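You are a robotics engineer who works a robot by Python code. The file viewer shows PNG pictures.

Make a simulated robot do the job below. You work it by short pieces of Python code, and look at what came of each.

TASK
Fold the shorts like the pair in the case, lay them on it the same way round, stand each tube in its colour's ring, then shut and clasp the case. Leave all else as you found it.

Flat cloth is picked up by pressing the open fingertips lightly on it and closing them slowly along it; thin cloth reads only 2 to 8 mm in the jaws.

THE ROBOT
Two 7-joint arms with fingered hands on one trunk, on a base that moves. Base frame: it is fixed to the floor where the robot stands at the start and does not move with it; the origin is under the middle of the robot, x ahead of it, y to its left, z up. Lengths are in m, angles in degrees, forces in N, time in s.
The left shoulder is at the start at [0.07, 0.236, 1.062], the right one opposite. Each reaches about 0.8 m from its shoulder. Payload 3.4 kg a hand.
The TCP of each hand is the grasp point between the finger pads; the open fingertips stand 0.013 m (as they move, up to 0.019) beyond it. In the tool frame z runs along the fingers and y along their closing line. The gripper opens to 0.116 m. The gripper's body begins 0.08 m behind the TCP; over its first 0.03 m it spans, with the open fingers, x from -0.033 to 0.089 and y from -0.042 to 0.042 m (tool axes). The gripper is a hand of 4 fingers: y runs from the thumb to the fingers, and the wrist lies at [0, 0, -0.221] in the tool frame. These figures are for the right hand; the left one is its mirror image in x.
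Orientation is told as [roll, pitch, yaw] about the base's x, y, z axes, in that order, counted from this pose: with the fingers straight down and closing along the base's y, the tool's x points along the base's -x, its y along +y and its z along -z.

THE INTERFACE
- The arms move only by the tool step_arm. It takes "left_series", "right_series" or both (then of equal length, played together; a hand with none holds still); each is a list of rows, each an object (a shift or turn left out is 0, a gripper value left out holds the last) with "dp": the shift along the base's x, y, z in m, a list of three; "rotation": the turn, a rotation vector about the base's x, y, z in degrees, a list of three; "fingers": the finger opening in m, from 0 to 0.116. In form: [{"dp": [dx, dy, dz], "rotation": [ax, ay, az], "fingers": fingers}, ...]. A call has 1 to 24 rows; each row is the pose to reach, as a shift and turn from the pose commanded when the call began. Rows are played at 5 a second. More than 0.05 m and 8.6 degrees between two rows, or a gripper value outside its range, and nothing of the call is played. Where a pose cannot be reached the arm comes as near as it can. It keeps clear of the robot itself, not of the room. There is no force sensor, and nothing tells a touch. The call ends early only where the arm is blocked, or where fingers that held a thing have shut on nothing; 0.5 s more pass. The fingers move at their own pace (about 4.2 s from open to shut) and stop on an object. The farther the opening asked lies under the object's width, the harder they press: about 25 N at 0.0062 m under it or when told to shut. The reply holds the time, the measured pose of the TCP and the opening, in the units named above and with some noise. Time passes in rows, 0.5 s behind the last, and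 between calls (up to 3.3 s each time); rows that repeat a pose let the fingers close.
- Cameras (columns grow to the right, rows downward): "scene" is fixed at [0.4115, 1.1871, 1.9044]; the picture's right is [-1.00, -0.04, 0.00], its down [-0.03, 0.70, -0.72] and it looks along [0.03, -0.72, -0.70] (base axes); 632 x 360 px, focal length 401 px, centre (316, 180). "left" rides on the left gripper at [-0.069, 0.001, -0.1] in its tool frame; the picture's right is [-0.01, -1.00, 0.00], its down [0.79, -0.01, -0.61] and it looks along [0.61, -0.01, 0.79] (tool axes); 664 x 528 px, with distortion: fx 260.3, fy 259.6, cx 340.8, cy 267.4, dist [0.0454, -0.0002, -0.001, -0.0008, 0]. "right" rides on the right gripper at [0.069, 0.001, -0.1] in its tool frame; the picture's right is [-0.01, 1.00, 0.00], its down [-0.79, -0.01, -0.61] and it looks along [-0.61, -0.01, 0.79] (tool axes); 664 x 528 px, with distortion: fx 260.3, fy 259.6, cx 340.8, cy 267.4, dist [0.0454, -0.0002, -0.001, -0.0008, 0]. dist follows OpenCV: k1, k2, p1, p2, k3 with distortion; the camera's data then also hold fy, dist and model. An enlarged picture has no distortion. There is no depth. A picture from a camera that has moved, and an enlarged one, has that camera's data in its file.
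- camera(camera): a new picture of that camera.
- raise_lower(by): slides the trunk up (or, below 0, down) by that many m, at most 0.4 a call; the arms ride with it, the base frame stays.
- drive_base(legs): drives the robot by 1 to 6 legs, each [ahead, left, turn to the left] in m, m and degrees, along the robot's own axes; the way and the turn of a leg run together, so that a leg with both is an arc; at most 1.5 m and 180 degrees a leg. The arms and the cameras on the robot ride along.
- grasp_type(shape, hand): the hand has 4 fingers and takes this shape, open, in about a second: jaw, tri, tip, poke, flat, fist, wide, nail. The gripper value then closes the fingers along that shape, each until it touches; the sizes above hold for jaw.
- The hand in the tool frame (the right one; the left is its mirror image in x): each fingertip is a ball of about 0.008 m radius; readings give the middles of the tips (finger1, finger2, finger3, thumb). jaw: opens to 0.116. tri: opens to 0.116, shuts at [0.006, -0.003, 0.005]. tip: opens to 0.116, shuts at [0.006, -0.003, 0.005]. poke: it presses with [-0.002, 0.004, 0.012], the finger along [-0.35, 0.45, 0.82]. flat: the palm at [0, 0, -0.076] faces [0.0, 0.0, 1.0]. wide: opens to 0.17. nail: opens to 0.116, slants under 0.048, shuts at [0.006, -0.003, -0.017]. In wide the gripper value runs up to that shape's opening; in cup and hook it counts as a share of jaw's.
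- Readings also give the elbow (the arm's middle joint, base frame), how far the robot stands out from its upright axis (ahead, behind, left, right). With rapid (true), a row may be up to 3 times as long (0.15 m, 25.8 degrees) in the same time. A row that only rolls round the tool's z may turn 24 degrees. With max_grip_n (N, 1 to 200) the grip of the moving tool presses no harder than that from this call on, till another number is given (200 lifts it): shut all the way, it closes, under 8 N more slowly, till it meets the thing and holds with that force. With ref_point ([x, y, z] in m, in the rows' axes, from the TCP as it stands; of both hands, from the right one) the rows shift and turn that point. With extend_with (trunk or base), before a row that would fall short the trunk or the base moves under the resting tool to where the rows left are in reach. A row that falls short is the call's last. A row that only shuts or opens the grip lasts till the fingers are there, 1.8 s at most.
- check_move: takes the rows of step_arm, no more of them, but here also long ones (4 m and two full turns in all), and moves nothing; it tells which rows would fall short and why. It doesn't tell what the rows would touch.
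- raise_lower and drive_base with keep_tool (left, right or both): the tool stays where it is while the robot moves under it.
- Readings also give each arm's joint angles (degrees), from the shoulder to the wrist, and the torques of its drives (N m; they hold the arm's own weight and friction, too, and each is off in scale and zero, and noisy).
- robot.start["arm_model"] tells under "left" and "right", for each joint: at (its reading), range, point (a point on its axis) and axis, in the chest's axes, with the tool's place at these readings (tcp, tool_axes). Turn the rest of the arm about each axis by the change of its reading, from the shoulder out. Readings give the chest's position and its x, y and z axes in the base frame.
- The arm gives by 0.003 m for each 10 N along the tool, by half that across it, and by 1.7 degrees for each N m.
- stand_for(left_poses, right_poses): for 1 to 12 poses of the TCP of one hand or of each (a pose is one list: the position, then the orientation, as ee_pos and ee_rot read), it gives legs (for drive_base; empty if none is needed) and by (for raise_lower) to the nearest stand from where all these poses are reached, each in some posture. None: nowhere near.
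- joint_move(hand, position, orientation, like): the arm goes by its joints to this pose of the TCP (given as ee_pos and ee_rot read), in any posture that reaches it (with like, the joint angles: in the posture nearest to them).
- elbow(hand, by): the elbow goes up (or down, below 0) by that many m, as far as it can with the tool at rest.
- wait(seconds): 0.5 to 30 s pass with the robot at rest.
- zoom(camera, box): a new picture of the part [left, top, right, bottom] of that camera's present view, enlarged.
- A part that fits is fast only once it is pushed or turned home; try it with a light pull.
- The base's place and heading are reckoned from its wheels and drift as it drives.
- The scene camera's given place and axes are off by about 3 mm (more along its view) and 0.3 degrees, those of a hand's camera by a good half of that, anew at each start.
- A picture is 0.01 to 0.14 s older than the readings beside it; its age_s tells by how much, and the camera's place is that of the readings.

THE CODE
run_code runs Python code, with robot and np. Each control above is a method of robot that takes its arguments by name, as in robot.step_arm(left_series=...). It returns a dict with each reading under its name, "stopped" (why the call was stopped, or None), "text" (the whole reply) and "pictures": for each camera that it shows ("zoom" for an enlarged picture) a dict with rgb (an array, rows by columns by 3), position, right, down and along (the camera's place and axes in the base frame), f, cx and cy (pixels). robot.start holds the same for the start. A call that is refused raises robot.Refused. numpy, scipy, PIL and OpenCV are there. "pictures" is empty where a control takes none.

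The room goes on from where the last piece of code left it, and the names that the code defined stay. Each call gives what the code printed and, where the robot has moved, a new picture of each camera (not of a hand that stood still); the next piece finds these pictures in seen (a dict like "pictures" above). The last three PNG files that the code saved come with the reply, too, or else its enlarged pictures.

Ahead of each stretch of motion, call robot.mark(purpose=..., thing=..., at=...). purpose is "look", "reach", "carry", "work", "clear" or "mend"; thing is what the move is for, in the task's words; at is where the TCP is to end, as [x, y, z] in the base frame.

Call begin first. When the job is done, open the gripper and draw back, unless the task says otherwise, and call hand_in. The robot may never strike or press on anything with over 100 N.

Request:
begin()

```text
The code runs in /workdir/runs/start0.
clock: 0.0
left_ee_pos: [0.3337, 0.4606, 0.9598]
left_ee_rot: [0.0, 0.0, 0.0]
left_gripper_width: 0.1159
left_shape: jaw
left_fingertips: [[-0.0187, 0.0663, 0.0054], [0.0183, 0.067, 0.0051], [0.0185, -0.0663, 0.0053], [-0.019, -0.0667, 0.0051]]
left_joint angles: [-54.2, 81.3, 79.9, 113.5, -84.4, 115.2, -73.4]
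left_joint torques: [5.33, 6.64, 5.88, -0.19, 0.01, 0.02, 0.08]
left_elbow: [0.062, 0.511, 1.05]
right_ee_pos: [0.4115, -0.3361, 1.0316]
right_ee_rot: [0.0, 0.1, -0.1]
right_gripper_width: 0.1159
right_shape: jaw
right_fingertips: [[0.0188, 0.0663, 0.0049], [-0.0185, 0.0662, 0.0051], [-0.0185, -0.0662, 0.005], [0.0187, -0.0656, 0.0056]]
right_joint angles: [-11.3, 125.8, 26.5, 103.5, 126.9, -92.3, -63.6]
right_joint torques: [7.05, 6.73, 5.45, -3.32, -0.02, 0.0, 0.0]
right_elbow: [0.129, -0.45, 1.224]
trunk travel left (down, up): [-0.569, 0.371]
robot x, y, heading: [-0.0016, 0.0007, -0.1]
stands out: [0.46, 0.26, 0.57, 0.53]
chest position: [0.0017, 0.0005, 1.0619]
chest axes: [[1.0, 0.0, -0.0016], [0.0, 1.0, -0.0004], [0.0016, 0.0004, 1.0]]
at 0 s; pictures: scene, right, left
```

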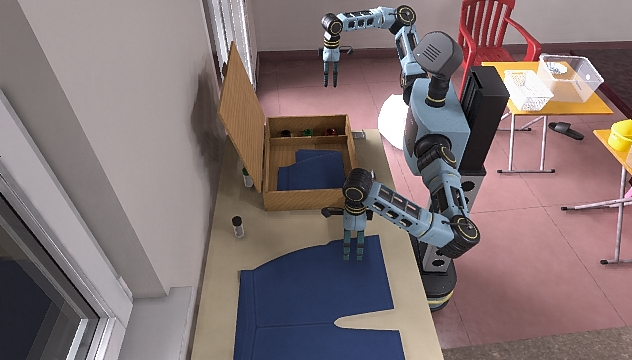

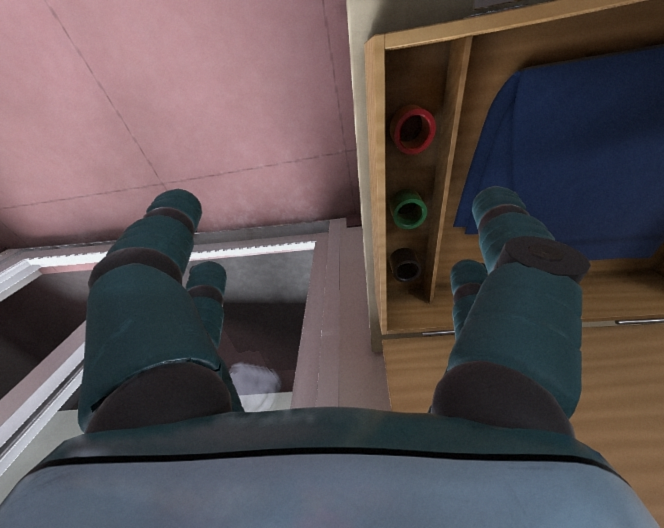

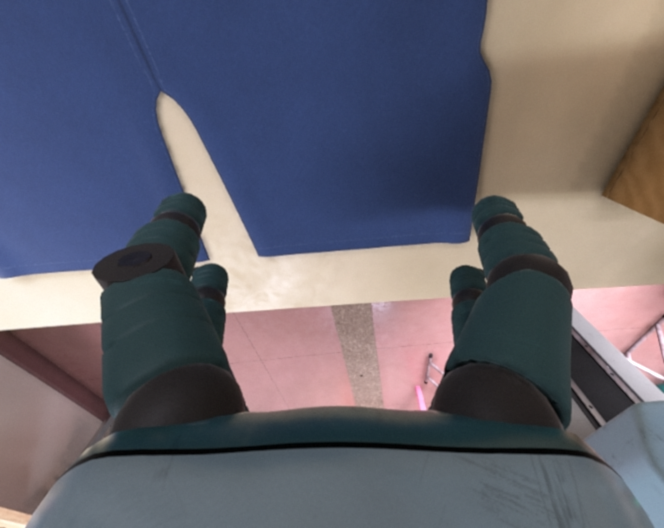

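```python
import numpy as np, cv2, json
from PIL import Image
s=robot.start
print([k for k in s.keys()])
for k,v in s['pictures'].items():
    print(k,{a:b for a,b in v.items() if a!='rgb'})
print(s['arm_model'])
def save(p,name,scale=1):
    im=Image.fromarray(p['rgb'] if isinstance(p,dict) else p)
    if scale!=1: im=im.resize((int(im.width*scale),int(im.height*scale)),Image.LANCZOS)
    im.save(name)
z1=robot.zoom(camera='scene',box=[200,30,400,230])['pictures']['zoom']
z2=robot.zoom(camera='scene',box=[200,180,450,360])['pictures']['zoom']
z3=robot.zoom(camera='scene',box=[255,105,375,215])['pictures']['zoom']
for z in (z1,z2,z3): print(z['rgb'].shape,{a:b for a,b in z.items() if a!='rgb'})
save(z1,'a.png');save(z2,'b.png');save(z3,'c.png')
```

```text
['stopped', 'text', 'clock', 'left_ee_pos', 'left_ee_rot', 'left_gripper_width', 'left_shape', 'left_fingertips', 'left_joint angles', 'left_joint torques', 'left_elbow', 'right_ee_pos', 'right_ee_rot', 'right_gripper_width', 'right_shape', 'right_fingertips', 'right_joint angles', 'right_joint torques', 'right_elbow', 'trunk travel left (down, up)', 'robot x, y, heading', 'stands out', 'chest position', 'chest axes', 'pictures', 'arm_model']
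scene {'position': array([0.4115, 1.1871, 1.9044]), 'right': array([-0.9993, -0.0384,  0.    ]), 'down': array([-0.0268,  0.6976, -0.716 ]), 'along': array([ 0.0275, -0.7155, -0.6981]), 'f': 400.8, 'cx': 316.0, 'cy': 180.0, 'age_s': 0.104}
right {'position': array([ 0.3431, -0.3352,  1.1315]), 'right': array([ 0.009 ,  0.9999, -0.0016]), 'down': array([ 0.7955, -0.0062,  0.6059]), 'along': array([ 0.6058, -0.0068, -0.7956]), 'f': 260.3, 'cx': 340.8, 'cy': 267.4, 'fy': 259.6, 'dist': array([ 0.0454, -0.0002, -0.001 , -0.0008,  0.    ]), 'model': 'radial', 'age_s': 0.118}
left {'position': array([0.4029, 0.4609, 1.0601]), 'right': array([ 0.0105, -1.    ,  0.0021]), 'down': array([-0.7945, -0.0071,  0.6072]), 'along': array([-0.6072, -0.0081, -0.7946]), 'f': 260.3, 'cx': 340.8, 'cy': 267.4, 'fy': 259.6, 'dist': array([ 0.0454, -0.0002, -0.001 , -0.0008,  0.    ]), 'model': 'radial', 'age_s': 0.1}
{'left': {'at': [-54.22, 81.27, 79.92, 113.54, -84.36, 115.22, -73.42], 'range': [[-66.0, 170.0], [-23.0, 147.0], [-147.0, 147.0], [2.0, 144.0], [-164.0, 164.0], [-115.0, 115.0], [-172.0, 172.0]], 'point': [[0.0683, 0.1687, 0.0003], [0.0683, 0.2356, 0.0003], [0.0582, 0.3167, -0.007], [0.0602, 0.5103, -0.0116], [0.1513, 0.5129, 0.0325], [0.33, 0.4597, 0.1209], [0.3302, 0.4597, 0.0659]], 'axis': [[0.0, -1.0, -0.0004], [0.586, 0.0003, -0.8103], [0.123, -0.9884, 0.0885], [0.4368, -0.0262, -0.8992], [-0.8661, 0.258, -0.4282], [0.2849, 0.9585, 0.0011], [-0.0025, -0.0004, 1.0]], 'slides': [False, False, False, False, False, False, False], 'tcp': [0.3306, 0.4597, -0.1005], 'tool_axes': [[-1.0, -0.0004, -0.0025], [-0.0004, 1.0, 0.0004], [0.0025, 0.0004, -1.0]]}, 'right': {'at': [-11.28, 125.83, 26.49, 103.53, 126.92, -92.28, -63.59], 'range': [[-66.0, 170.0], [-23.0, 147.0], [-147.0, 147.0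], [2.0, 144.0], [-164.0, 164.0], [-115.0, 115.0], [-172.0, 172.0]], 'point': [[0.0683, -0.1696, 0.0001], [0.0683, -0.2365, 0.0001], [0.0776, -0.3031, 0.0472], [0.1266, -0.4509, 0.1623], [0.223, -0.4287, 0.1835], [0.4078, -0.3371, 0.1922], [0.4079, -0.3371, 0.1372]], 'axis': [[0.0, -1.0, -0.0004], [-0.981, -0.0001, 0.1941], [0.1136, -0.811, 0.5739], [-0.2968, 0.5236, 0.7986], [0.8953, 0.4435, 0.0419], [0.4439, -0.8961, 0.0002], [0.002, 0.0008, -1.0]], 'slides': [False, False, False, False, False, False, False], 'tcp': [0.4083, -0.337, -0.0292], 'tool_axes': [[-1.0, 0.0011, -0.002], [0.0011, 1.0, 0.0008], [0.002, 0.0008, -1.0]]}}
(360, 632, 3) {'position': array([0.4115, 1.1871, 1.9044]), 'right': array([-0.9993, -0.0384,  0.    ]), 'down': array([-0.0268,  0.6976, -0.716 ]), 'along': array([ 0.0275, -0.7155, -0.6981]), 'f': 721.4, 'cx': 344.8, 'cy': 270.0, 'age_s': 0.104}
(360, 632, 3) {'position': array([0.4115, 1.1871, 1.9044]), 'right': array([-0.9993, -0.0384,  0.    ]), 'down': array([-0.0268,  0.6976, -0.716 ]), 'along': array([ 0.0275, -0.7155, -0.6981]), 'f': 801.6, 'cx': 298.0, 'cy': 0.0, 'age_s': 0.104}
(360, 632, 3) {'position': array([0.4115, 1.1871, 1.9044]), 'right': array([-0.9993, -0.0384,  0.    ]), 'down': array([-0.0268,  0.6976, -0.716 ]), 'along': array([ 0.0275, -0.7155, -0.6981]), 'f': 1311.6, 'cx': 319.3, 'cy': 245.5, 'age_s': 0.104}
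at 0 s; pictures: a.png, b.png, c.png
```

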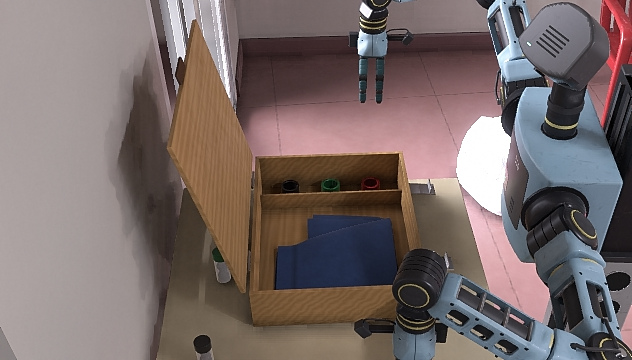

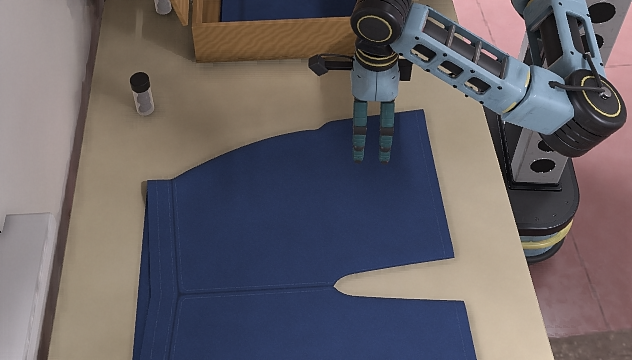

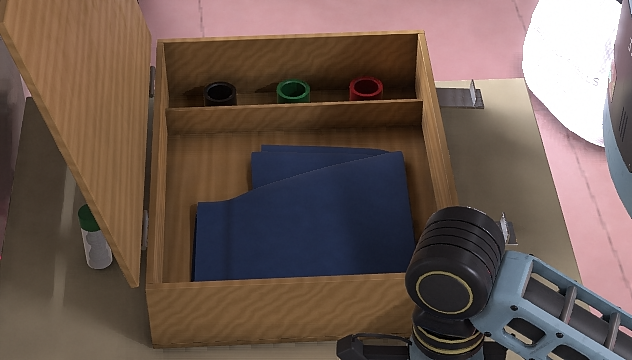

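```python
def Z(cam,box,name=None,scale=2):
    z=robot.zoom(camera=cam,box=box)['pictures']['zoom']
    if name: save(z,name,scale)
    return z
zA=Z('scene',[262,140,367,200],'a.png')
zB=Z('right',[370,0,664,300],'b.png',1.5)
zC=Z('scene',[195,120,300,250],'c.png')
for z in (zA,zB,zC): print(z['rgb'].shape,{a:b for a,b in z.items() if a!='rgb'})
```

```text
(360, 632, 3) {'position': array([0.4115, 1.1871, 1.9044]), 'right': array([-0.9993, -0.0384,  0.    ]), 'down': array([-0.0268,  0.6976, -0.716 ]), 'along': array([ 0.0275, -0.7155, -0.6981]), 'f': 2404.7, 'cx': 325.0, 'cy': 240.0, 'age_s': 0.104}
(524, 664, 3) {'position': array([ 0.3431, -0.3352,  1.1315]), 'right': array([ 0.009 ,  0.9999, -0.0016]), 'down': array([ 0.7955, -0.0062,  0.6059]), 'along': array([ 0.6058, -0.0068, -0.7956]), 'f': 472.0, 'cx': 72.8, 'cy': 464.2, 'age_s': 0.118}
(360, 632, 3) {'position': array([0.4115, 1.1871, 1.9044]), 'right': array([-0.9993, -0.0384,  0.    ]), 'down': array([-0.0268,  0.6976, -0.716 ]), 'along': array([ 0.0275, -0.7155, -0.6981]), 'f': 1109.9, 'cx': 505.7, 'cy': 166.2, 'age_s': 0.104}
at 0 s; pictures: a.png, b.png, c.png
```

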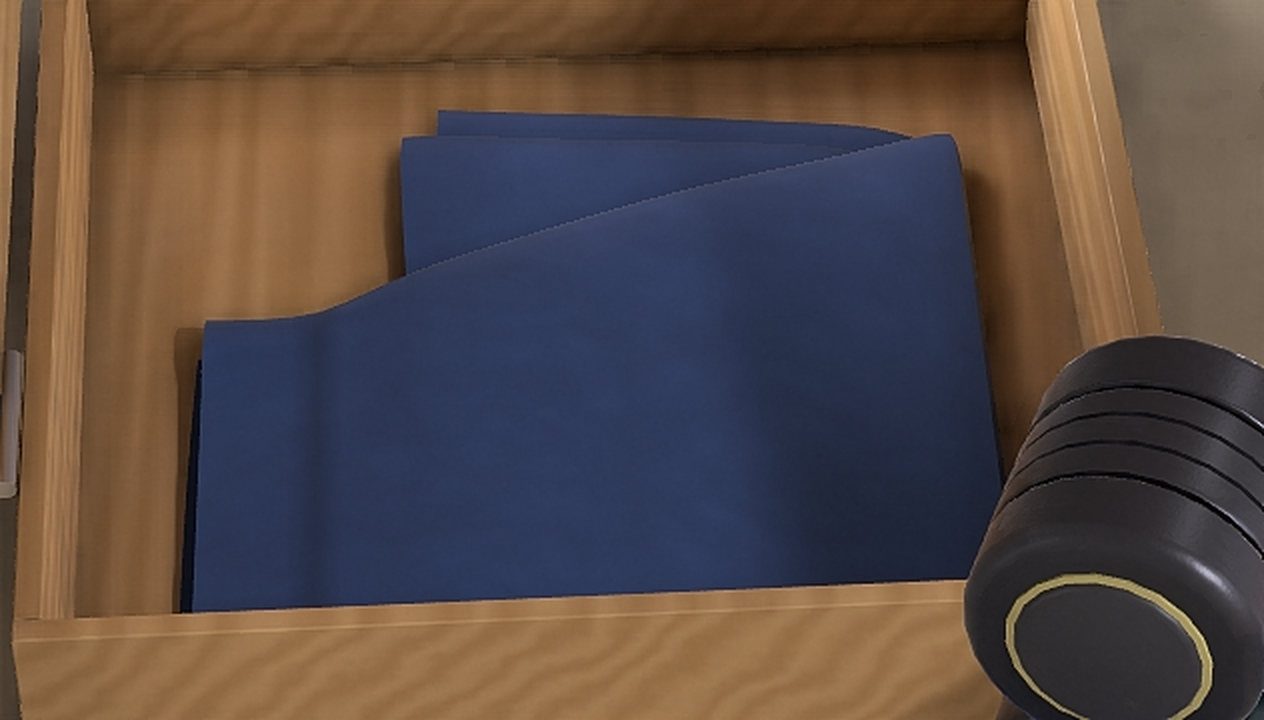

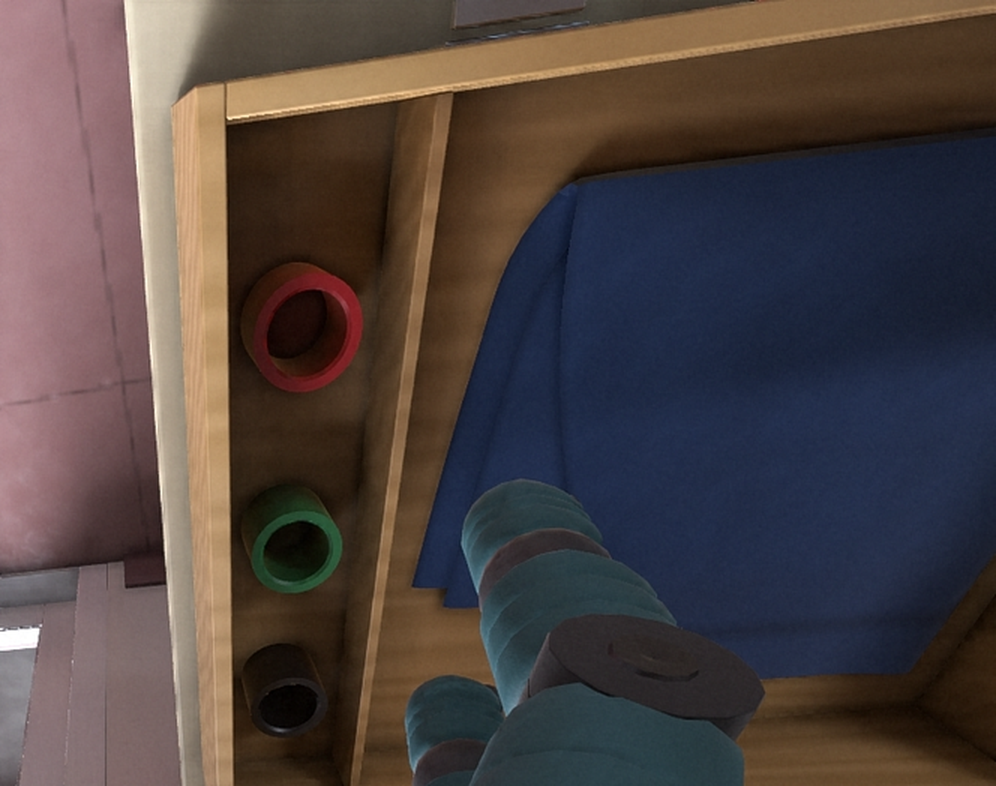

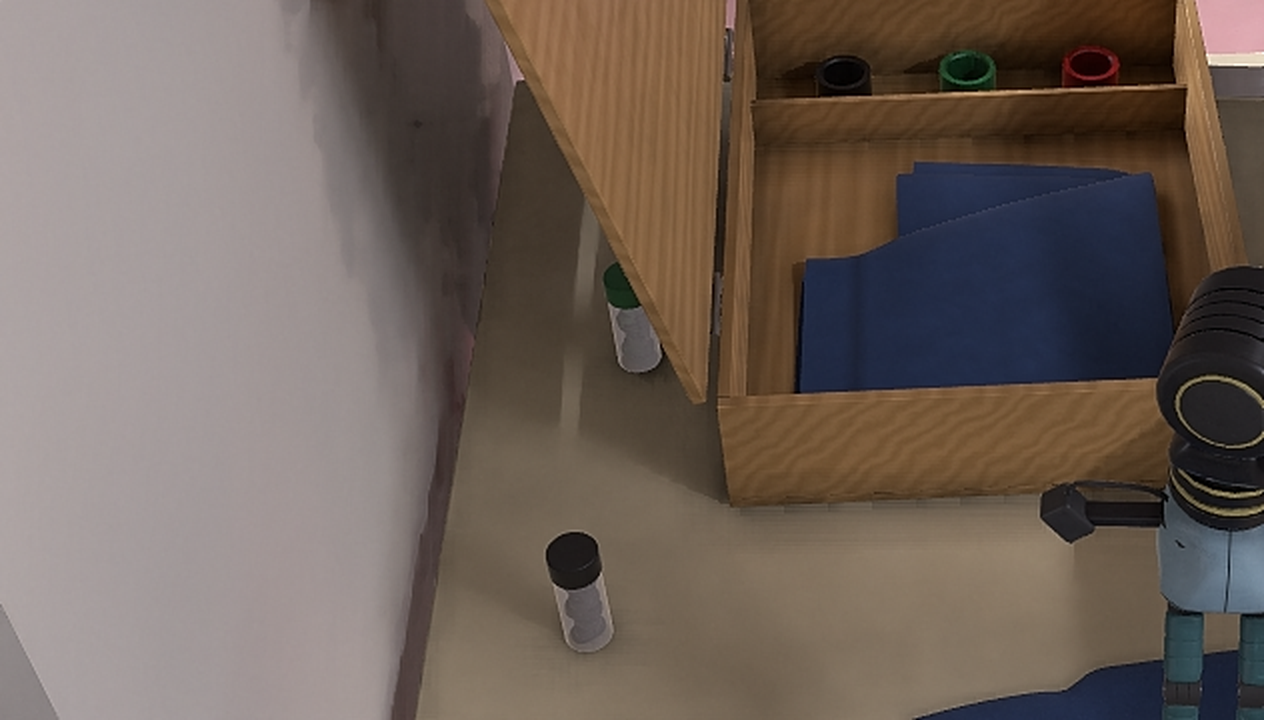

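```python
def ray(p,u,v):
    if 'dist' in p and p.get('dist') is not None:
        K=np.array([[p['f'],0,p['cx']],[0,p['fy'],p['cy']],[0,0,1]])
        x,y=cv2.undistortPoints(np.array([[[u,v]]],float),K,np.array(p['dist']))[0,0]
    else:
        x=(u-p['cx'])/p['f']; y=(v-p['cy'])/p.get('fy',p['f'])
    d=np.array(p['along'])+x*np.array(p['right'])+y*np.array(p['down'])
    return np.array(p['position']),d/np.linalg.norm(d)
def onz(p,u,v,z):
    o,d=ray(p,u,v); return o+d*(z-o[2])/d[2]
def tri(*obs):
    A=np.zeros((3,3));b=np.zeros(3);R=[]
    for p,u,v in obs:
        o,d=ray(p,u,v);M=np.eye(3)-np.outer(d,d);A+=M;b+=M@o;R.append((o,M))
    X=np.linalg.solve(A,b)
    return X.round(4),[round(float(np.linalg.norm(M@(X-o))),4) for o,M in R]
def proj(p,X):
    X=np.atleast_2d(np.array(X,float))-np.array(p['position'])
    c=np.stack([X@np.array(p['right']),X@np.array(p['down']),X@np.array(p['along'])],1)
    if 'dist' in p and p.get('dist') is not None:
        K=np.array([[p['f'],0,p['cx']],[0,p['fy'],p['cy']],[0,0,1]])
        return cv2.projectPoints(c,np.zeros(3),np.zeros(3),K,np.array(p['dist']))[0][:,0]
    return np.stack([p['cx']+p['f']*c[:,0]/c[:,2],p['cy']+p.get('fy',p['f'])*c[:,1]/c[:,2]],1)
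np.set_printoptions(precision=4,suppress=True)
S0=s['pictures']
zD=Z('right',[440,0,664,100],'a.png',2)
zE=Z('left',[0,0,664,330],'b.png',2)
zF=Z('scene',[330,120,420,220],'c.png',2)
for z in (zD,zE,zF): print(z['rgb'].shape,{a:b for a,b in z.items() if a!='rgb'})
print(tri((S0['left'],161,92),(z2,334,286)))
print(tri((S0['left'],259,256),(z2,454,258)))
print(tri((S0['left'],469,241),(z2,424,109)))
```

```text
(524, 664, 3) {'position': array([ 0.3431, -0.3352,  1.1315]), 'right': array([ 0.009 ,  0.9999, -0.0016]), 'down': array([ 0.7955, -0.0062,  0.6059]), 'along': array([ 0.6058, -0.0068, -0.7956]), 'f': 838.4, 'cx': -305.0, 'cy': 827.7, 'age_s': 0.118}
(524, 664, 3) {'position': array([0.4029, 0.4609, 1.0601]), 'right': array([ 0.0105, -1.    ,  0.0021]), 'down': array([-0.7945, -0.0071,  0.6072]), 'along': array([-0.6072, -0.0081, -0.7946]), 'f': 277.7, 'cx': 338.9, 'cy': 274.0, 'age_s': 0.1}
(360, 632, 3) {'position': array([0.4115, 1.1871, 1.9044]), 'right': array([-0.9993, -0.0384,  0.    ]), 'down': array([-0.0268,  0.6976, -0.716 ]), 'along': array([ 0.0275, -0.7155, -0.6981]), 'f': 1442.8, 'cx': 103.6, 'cy': 216.0, 'age_s': 0.104}
(array([0.3786, 0.626 , 0.7621]), [0.0006, 0.0006])
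(array([0.1942, 0.5723, 0.7606]), [0.0011, 0.0011])
(array([0.2204, 0.2878, 0.7621]), [0.0005, 0.0005])
at 0 s; pictures: a.png, b.png, c.png
```

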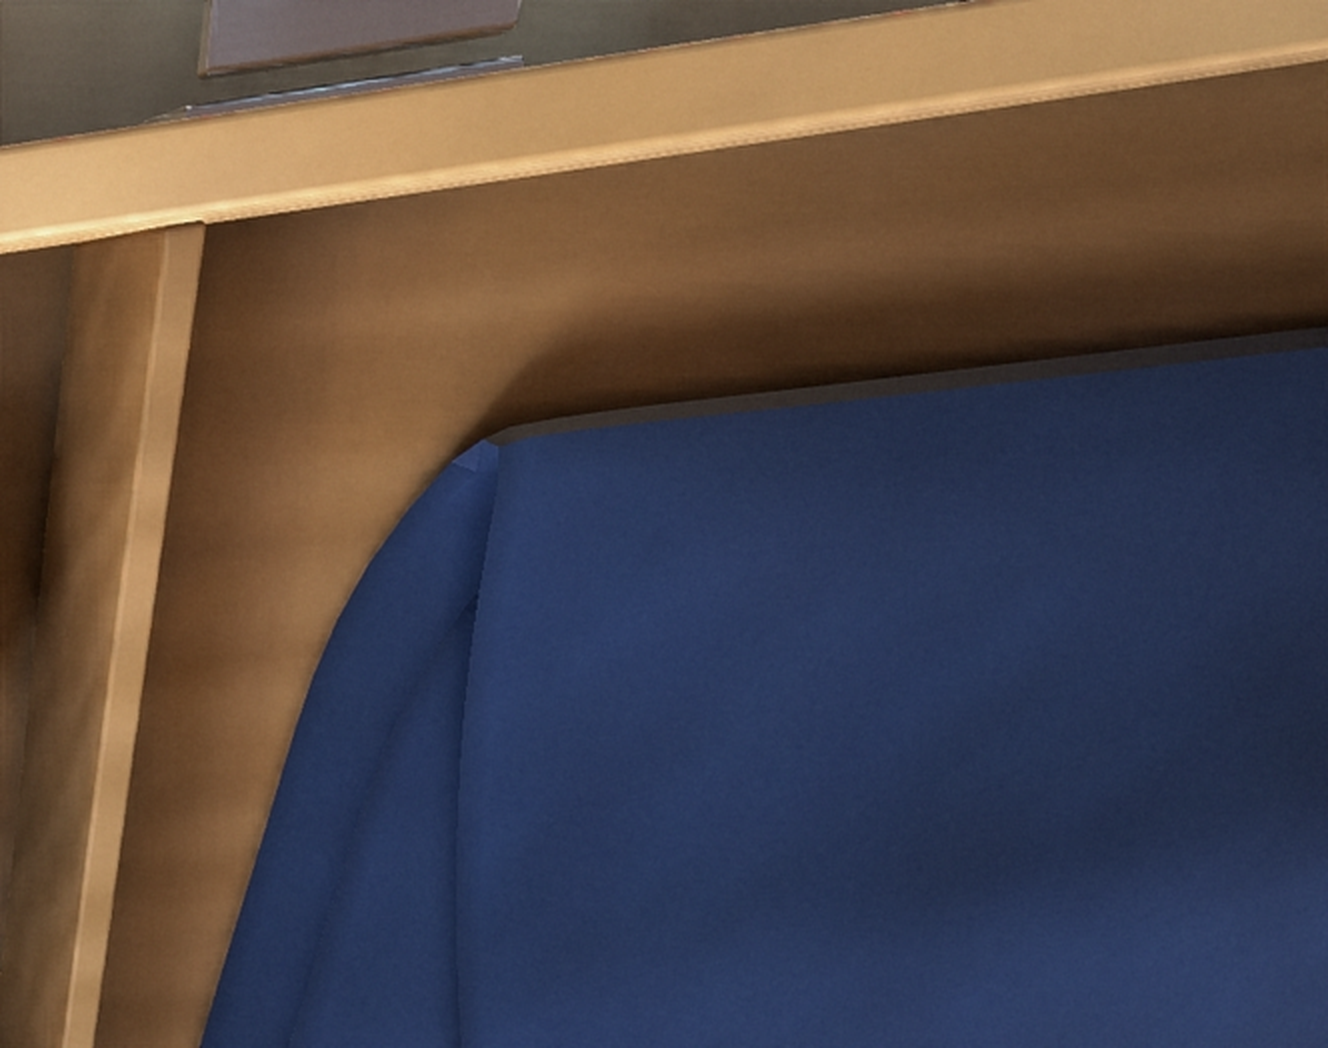

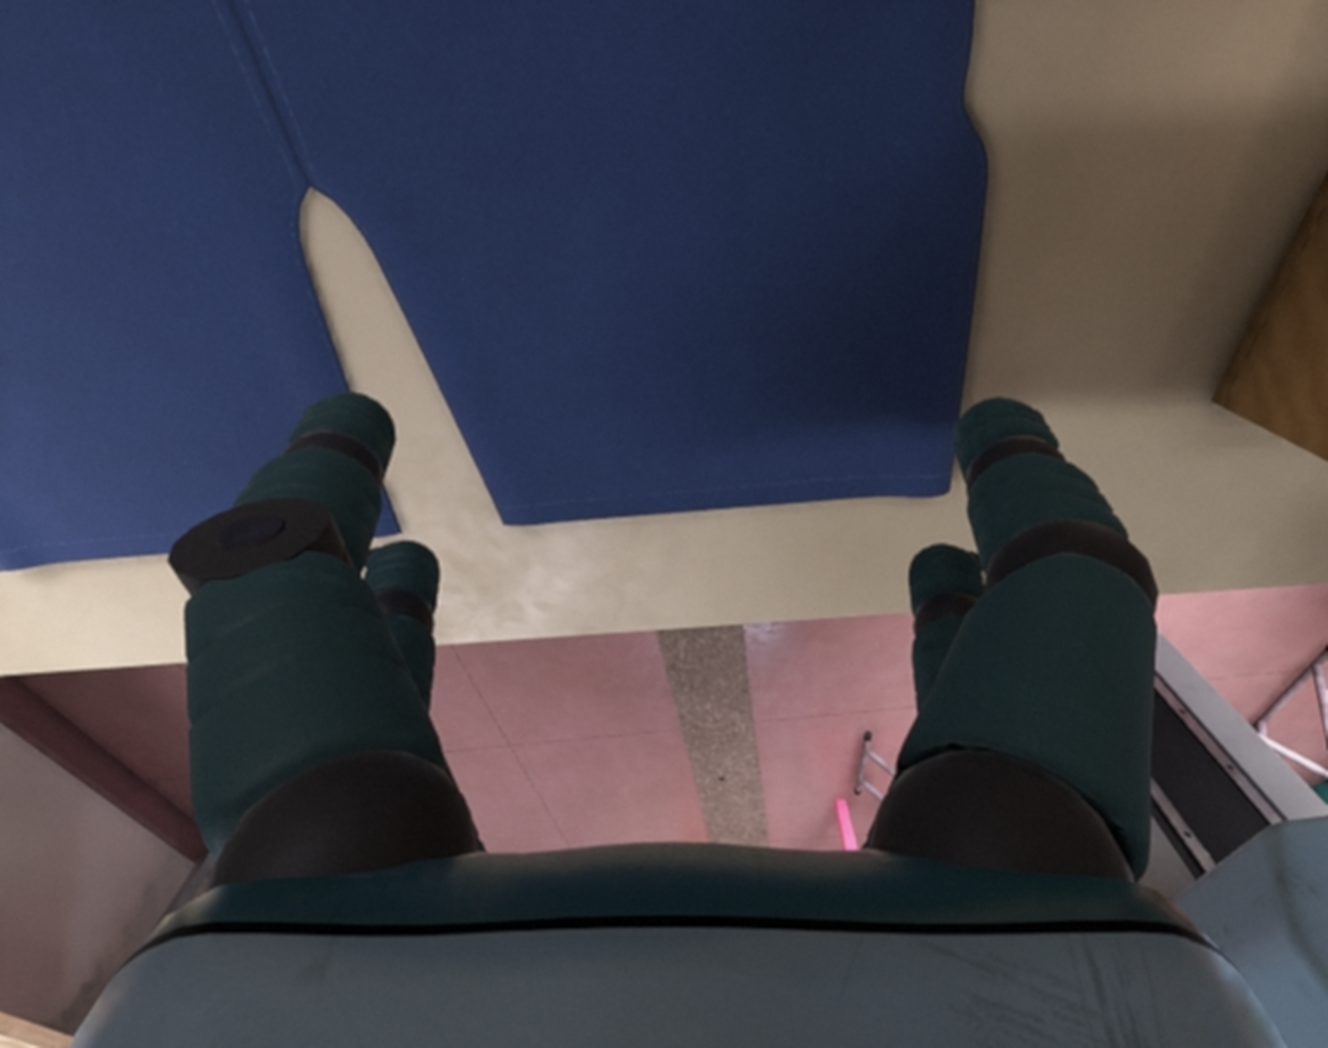

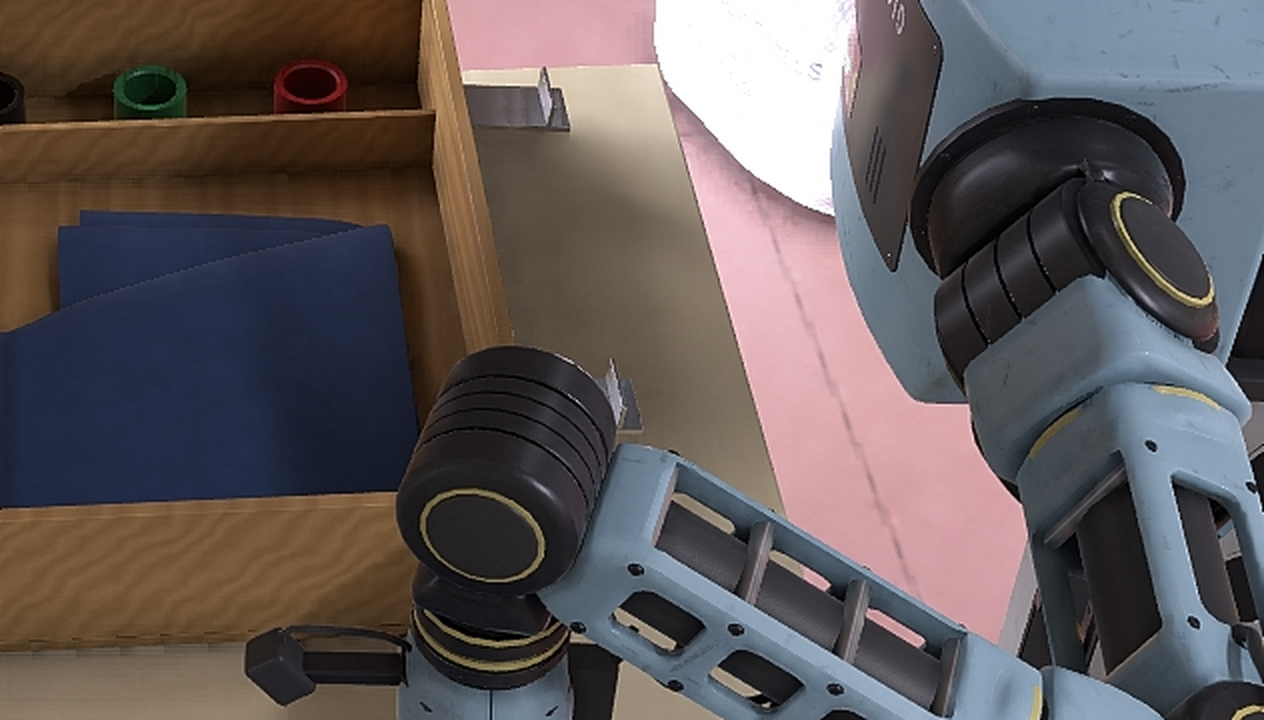

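```python
def topview(p,z,xr,yr,ppm=1000,grid=0.05,name=None):
    # image: up = +x, left = +y
    H=int((xr[1]-xr[0])*ppm);W=int((yr[1]-yr[0])*ppm)
    xs=xr[1]-(np.arange(H)+.5)/ppm; ys=yr[1]-(np.arange(W)+.5)/ppm
    X,Y=np.meshgrid(xs,ys,indexing='ij')
    P=np.stack([X.ravel(),Y.ravel(),np.full(X.size,z)],1)-np.array(p['position'])
    c=np.stack([P@np.array(p['right']),P@np.array(p['down']),P@np.array(p['along'])],1)
    x=c[:,0]/c[:,2];y=c[:,1]/c[:,2]
    if p.get('dist') is not None:
        k1,k2,p1,p2,k3=p['dist'];r2=x*x+y*y;k=1+k1*r2+k2*r2*r2
        x,y=x*k+2*p1*x*y+p2*(r2+2*x*x),y*k+p1*(r2+2*y*y)+2*p2*x*y
    u=p['cx']+p['f']*x;v=p['cy']+p.get('fy',p['f'])*y
    u[c[:,2]<=0.01]=-10
    im=cv2.remap(np.ascontiguousarray(p['rgb']),u.reshape(H,W).astype(np.float32),v.reshape(H,W).astype(np.float32),cv2.INTER_CUBIC)
    if grid:
        ov=im.copy()
        for gx in np.arange(np.ceil(xr[0]/grid)*grid,xr[1],grid):
            r=int((xr[1]-gx)*ppm);cv2.line(ov,(0,r),(W,r),(255,255,0),1)
        for gy in np.arange(np.ceil(yr[0]/grid)*grid,yr[1],grid):
            r=int((yr[1]-gy)*ppm);cv2.line(ov,(r,0),(r,H),(255,255,0),1)
        im=cv2.addWeighted(im,.75,ov,.25,0)
        for gx in np.arange(np.ceil(xr[0]/grid)*grid,xr[1],grid):
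            r=int((xr[1]-gx)*ppm);cv2.putText(im,'%.2f'%gx,(2,r-2),0,.4,(255,255,255),1)
        for gy in np.arange(np.ceil(yr[0]/grid)*grid,yr[1],grid):
            r=int((yr[1]-gy)*ppm);cv2.putText(im,'%.2f'%gy,(r+2,12),0,.4,(255,255,255),1)
    if name: Image.fromarray(im).save(name)
    return im
topview(S0['scene'],0.762,(0.05,0.9),(-0.4,1.05),name='a.png');
topview(S0['left'],0.762,(0.05,0.6),(0.05,1.05),name='b.png');
topview(S0['right'],0.78,(0.25,0.8),(-0.35,0.25),ppm=1500,name='c.png');
```

```text
at 0 s; pictures: a.png, b.png, c.png
```

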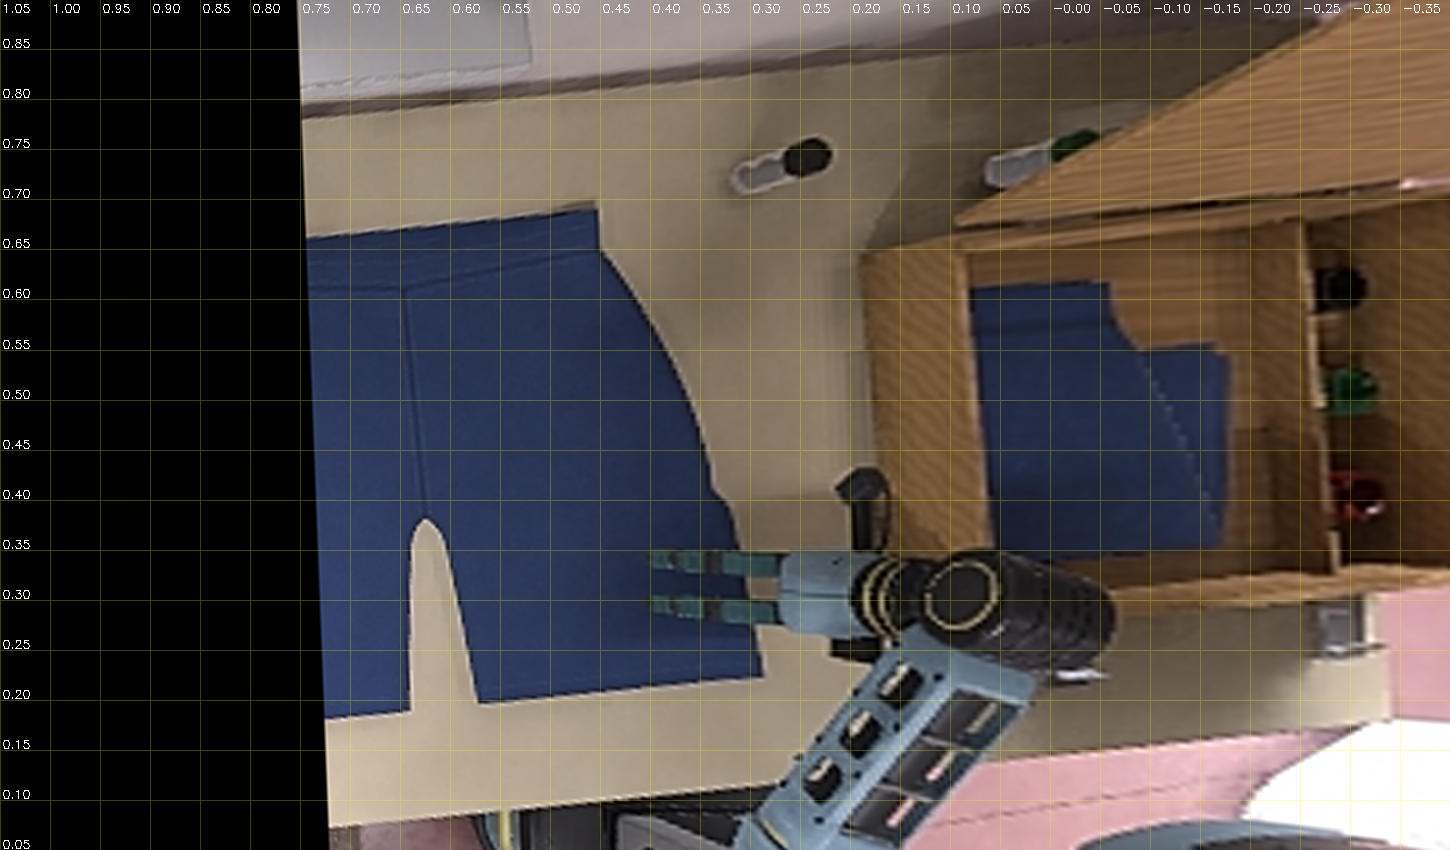

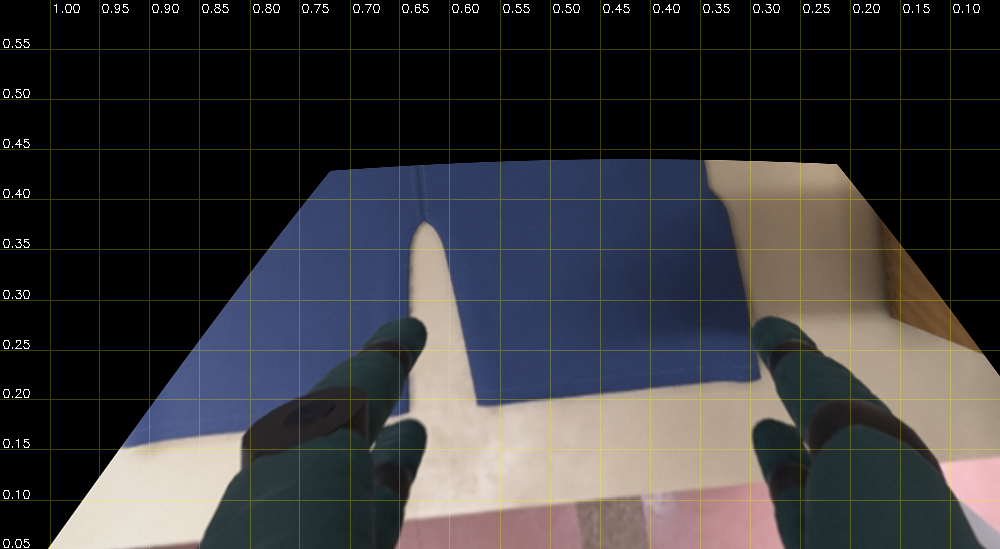

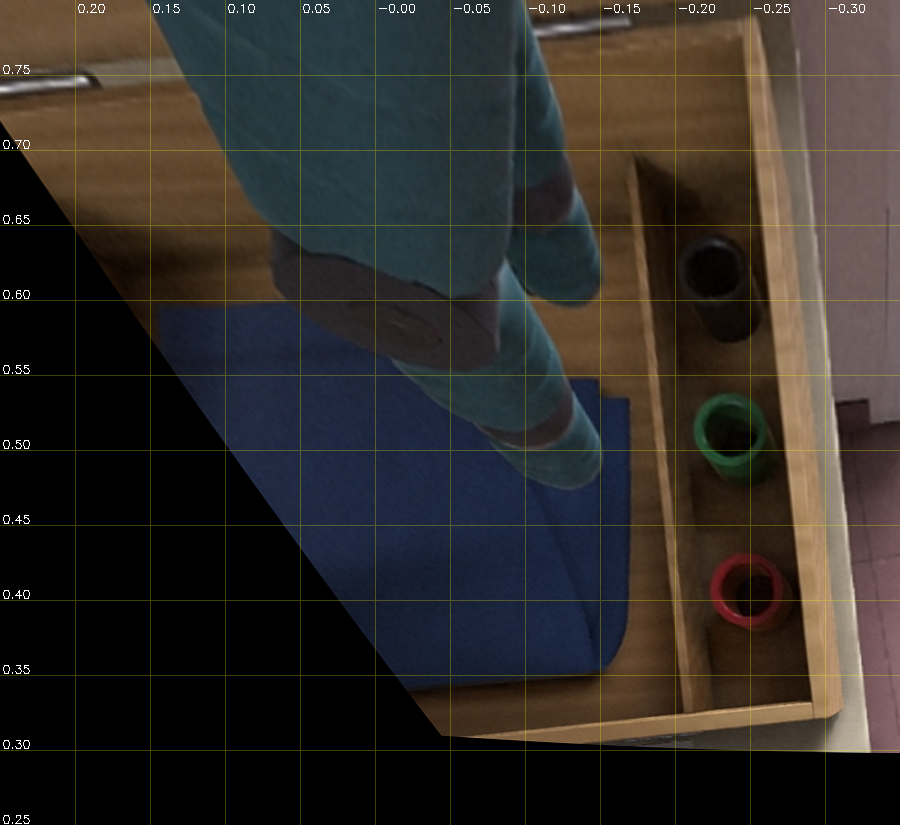

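```python
zG=Z('scene',[195,35,300,125],'a.png',2)
zH=Z('scene',[205,155,275,245],'b.png',2)
zI=Z('scene',[385,100,505,320],'c.png',2)
for z in (zG,zH,zI): print(z['rgb'].shape,{a:b for a,b in z.items() if a in('f','cx','cy')})
```

```text
(360, 632, 3) {'f': 1603.1, 'cx': 590.0, 'cy': 580.0}
(360, 632, 3) {'f': 1603.1, 'cx': 620.0, 'cy': 100.0}
(360, 632, 3) {'f': 655.8, 'cx': 114.9, 'cy': 130.9}
at 0 s; pictures: a.png, b.png, c.png
```

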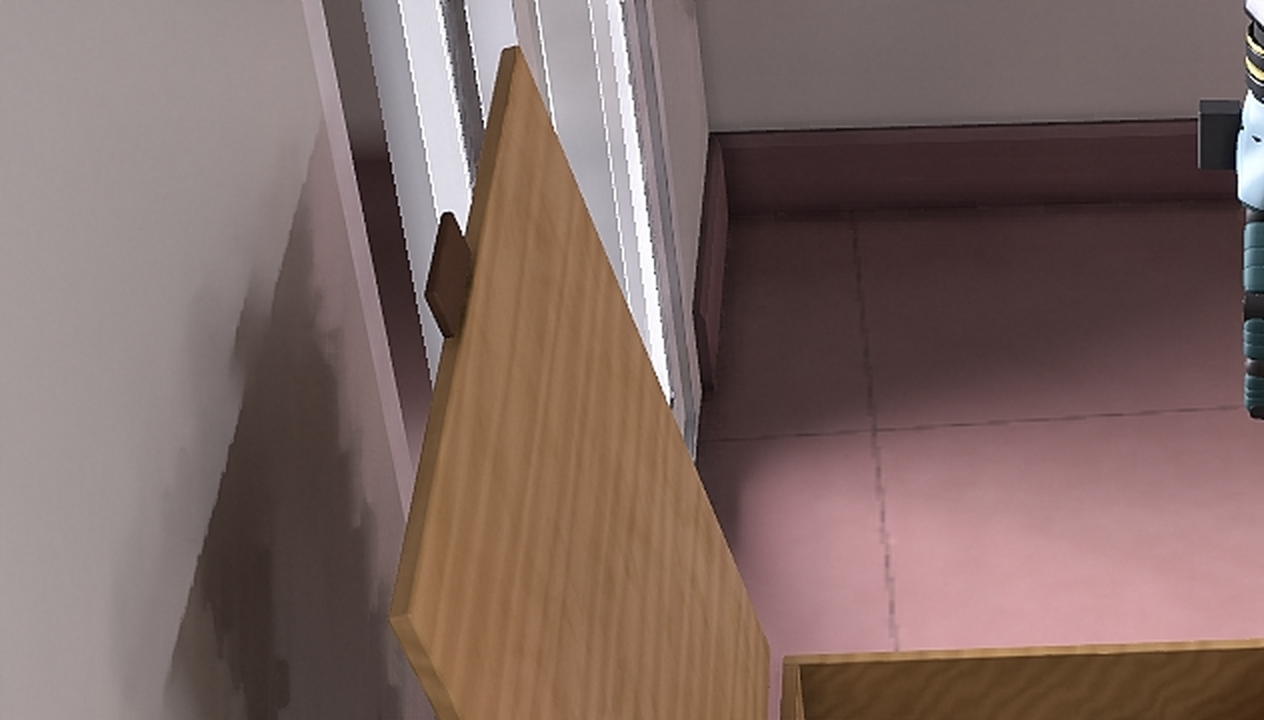

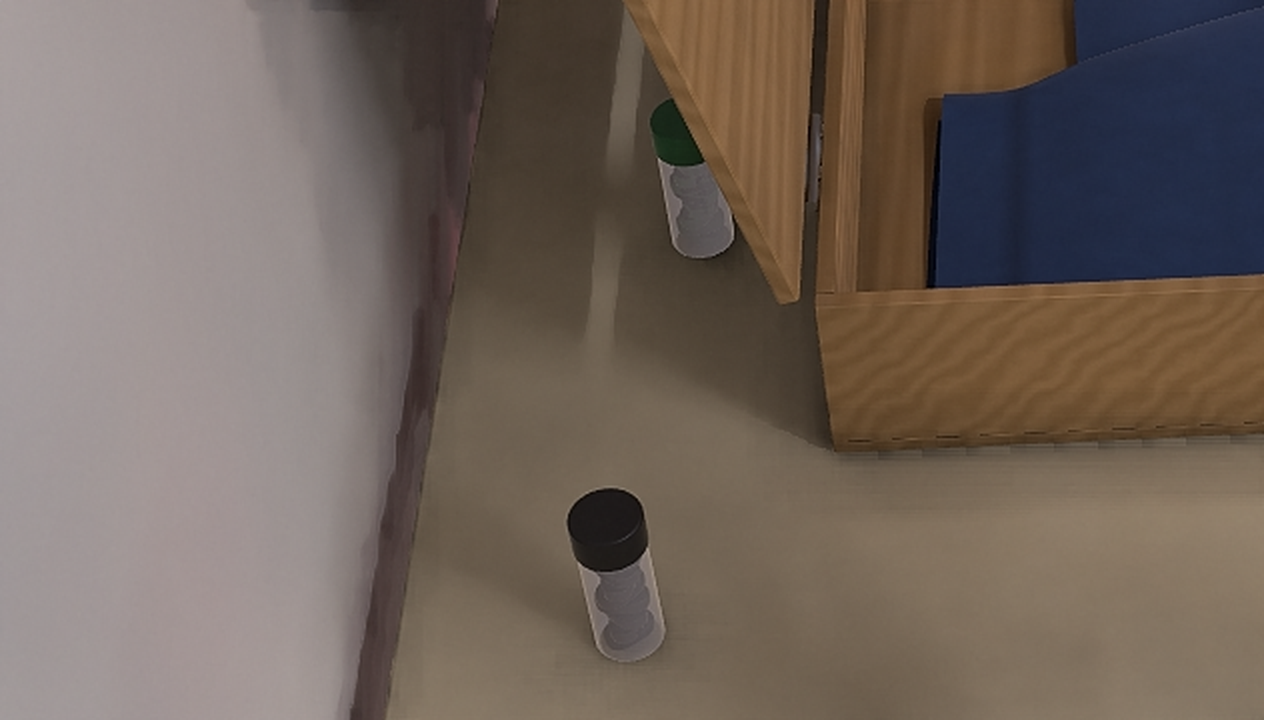

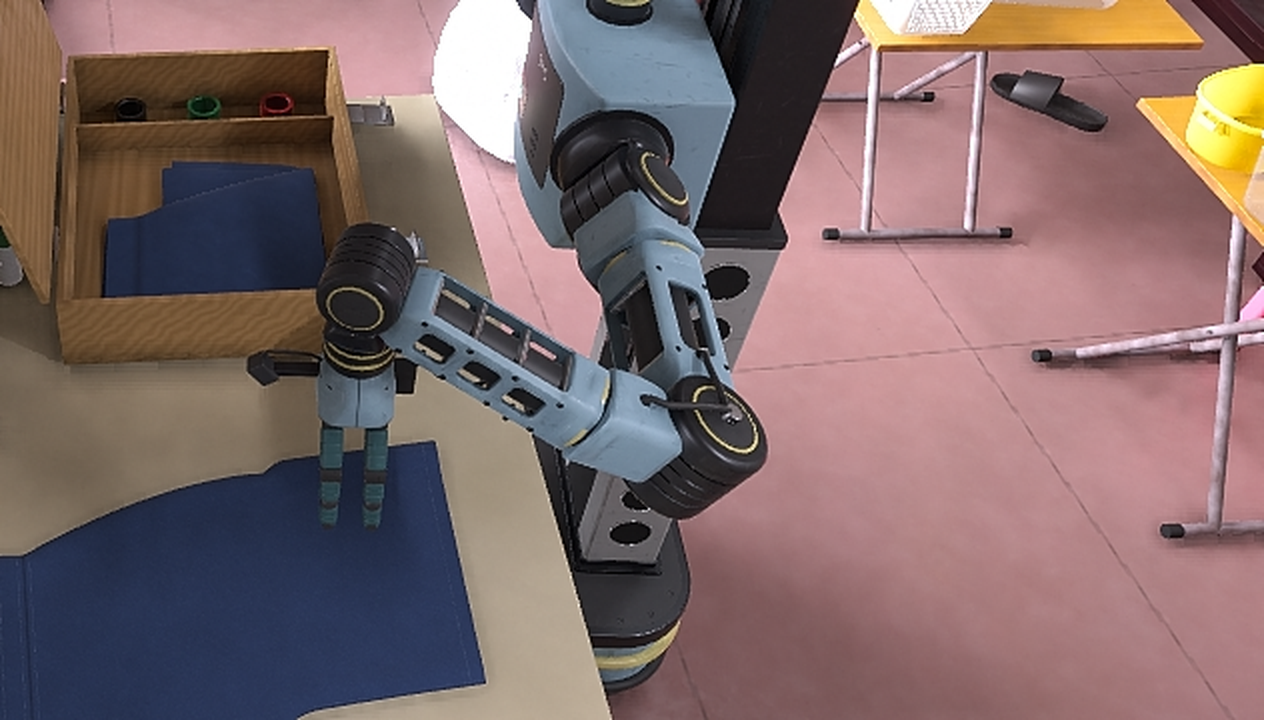

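```python
zJ=Z('right',[330,180,664,440],'a.png',2)
zK=Z('right',[350,10,500,300],'b.png',2)
zL=Z('scene',[255,105,365,170],'c.png',2)
for z in (zJ,zK,zL): print(z['rgb'].shape,{a:b for a,b in z.items() if a in('f','cx','cy')})
```

```text
(524, 664, 3) {'f': 529.9, 'cx': 32.5, 'cy': 177.2}
(524, 664, 3) {'f': 486.7, 'cx': 176.9, 'cy': 462.3}
(360, 632, 3) {'f': 2219.7, 'cx': 349.2, 'cy': 415.4}
at 0 s; pictures: a.png, b.png, c.png
```

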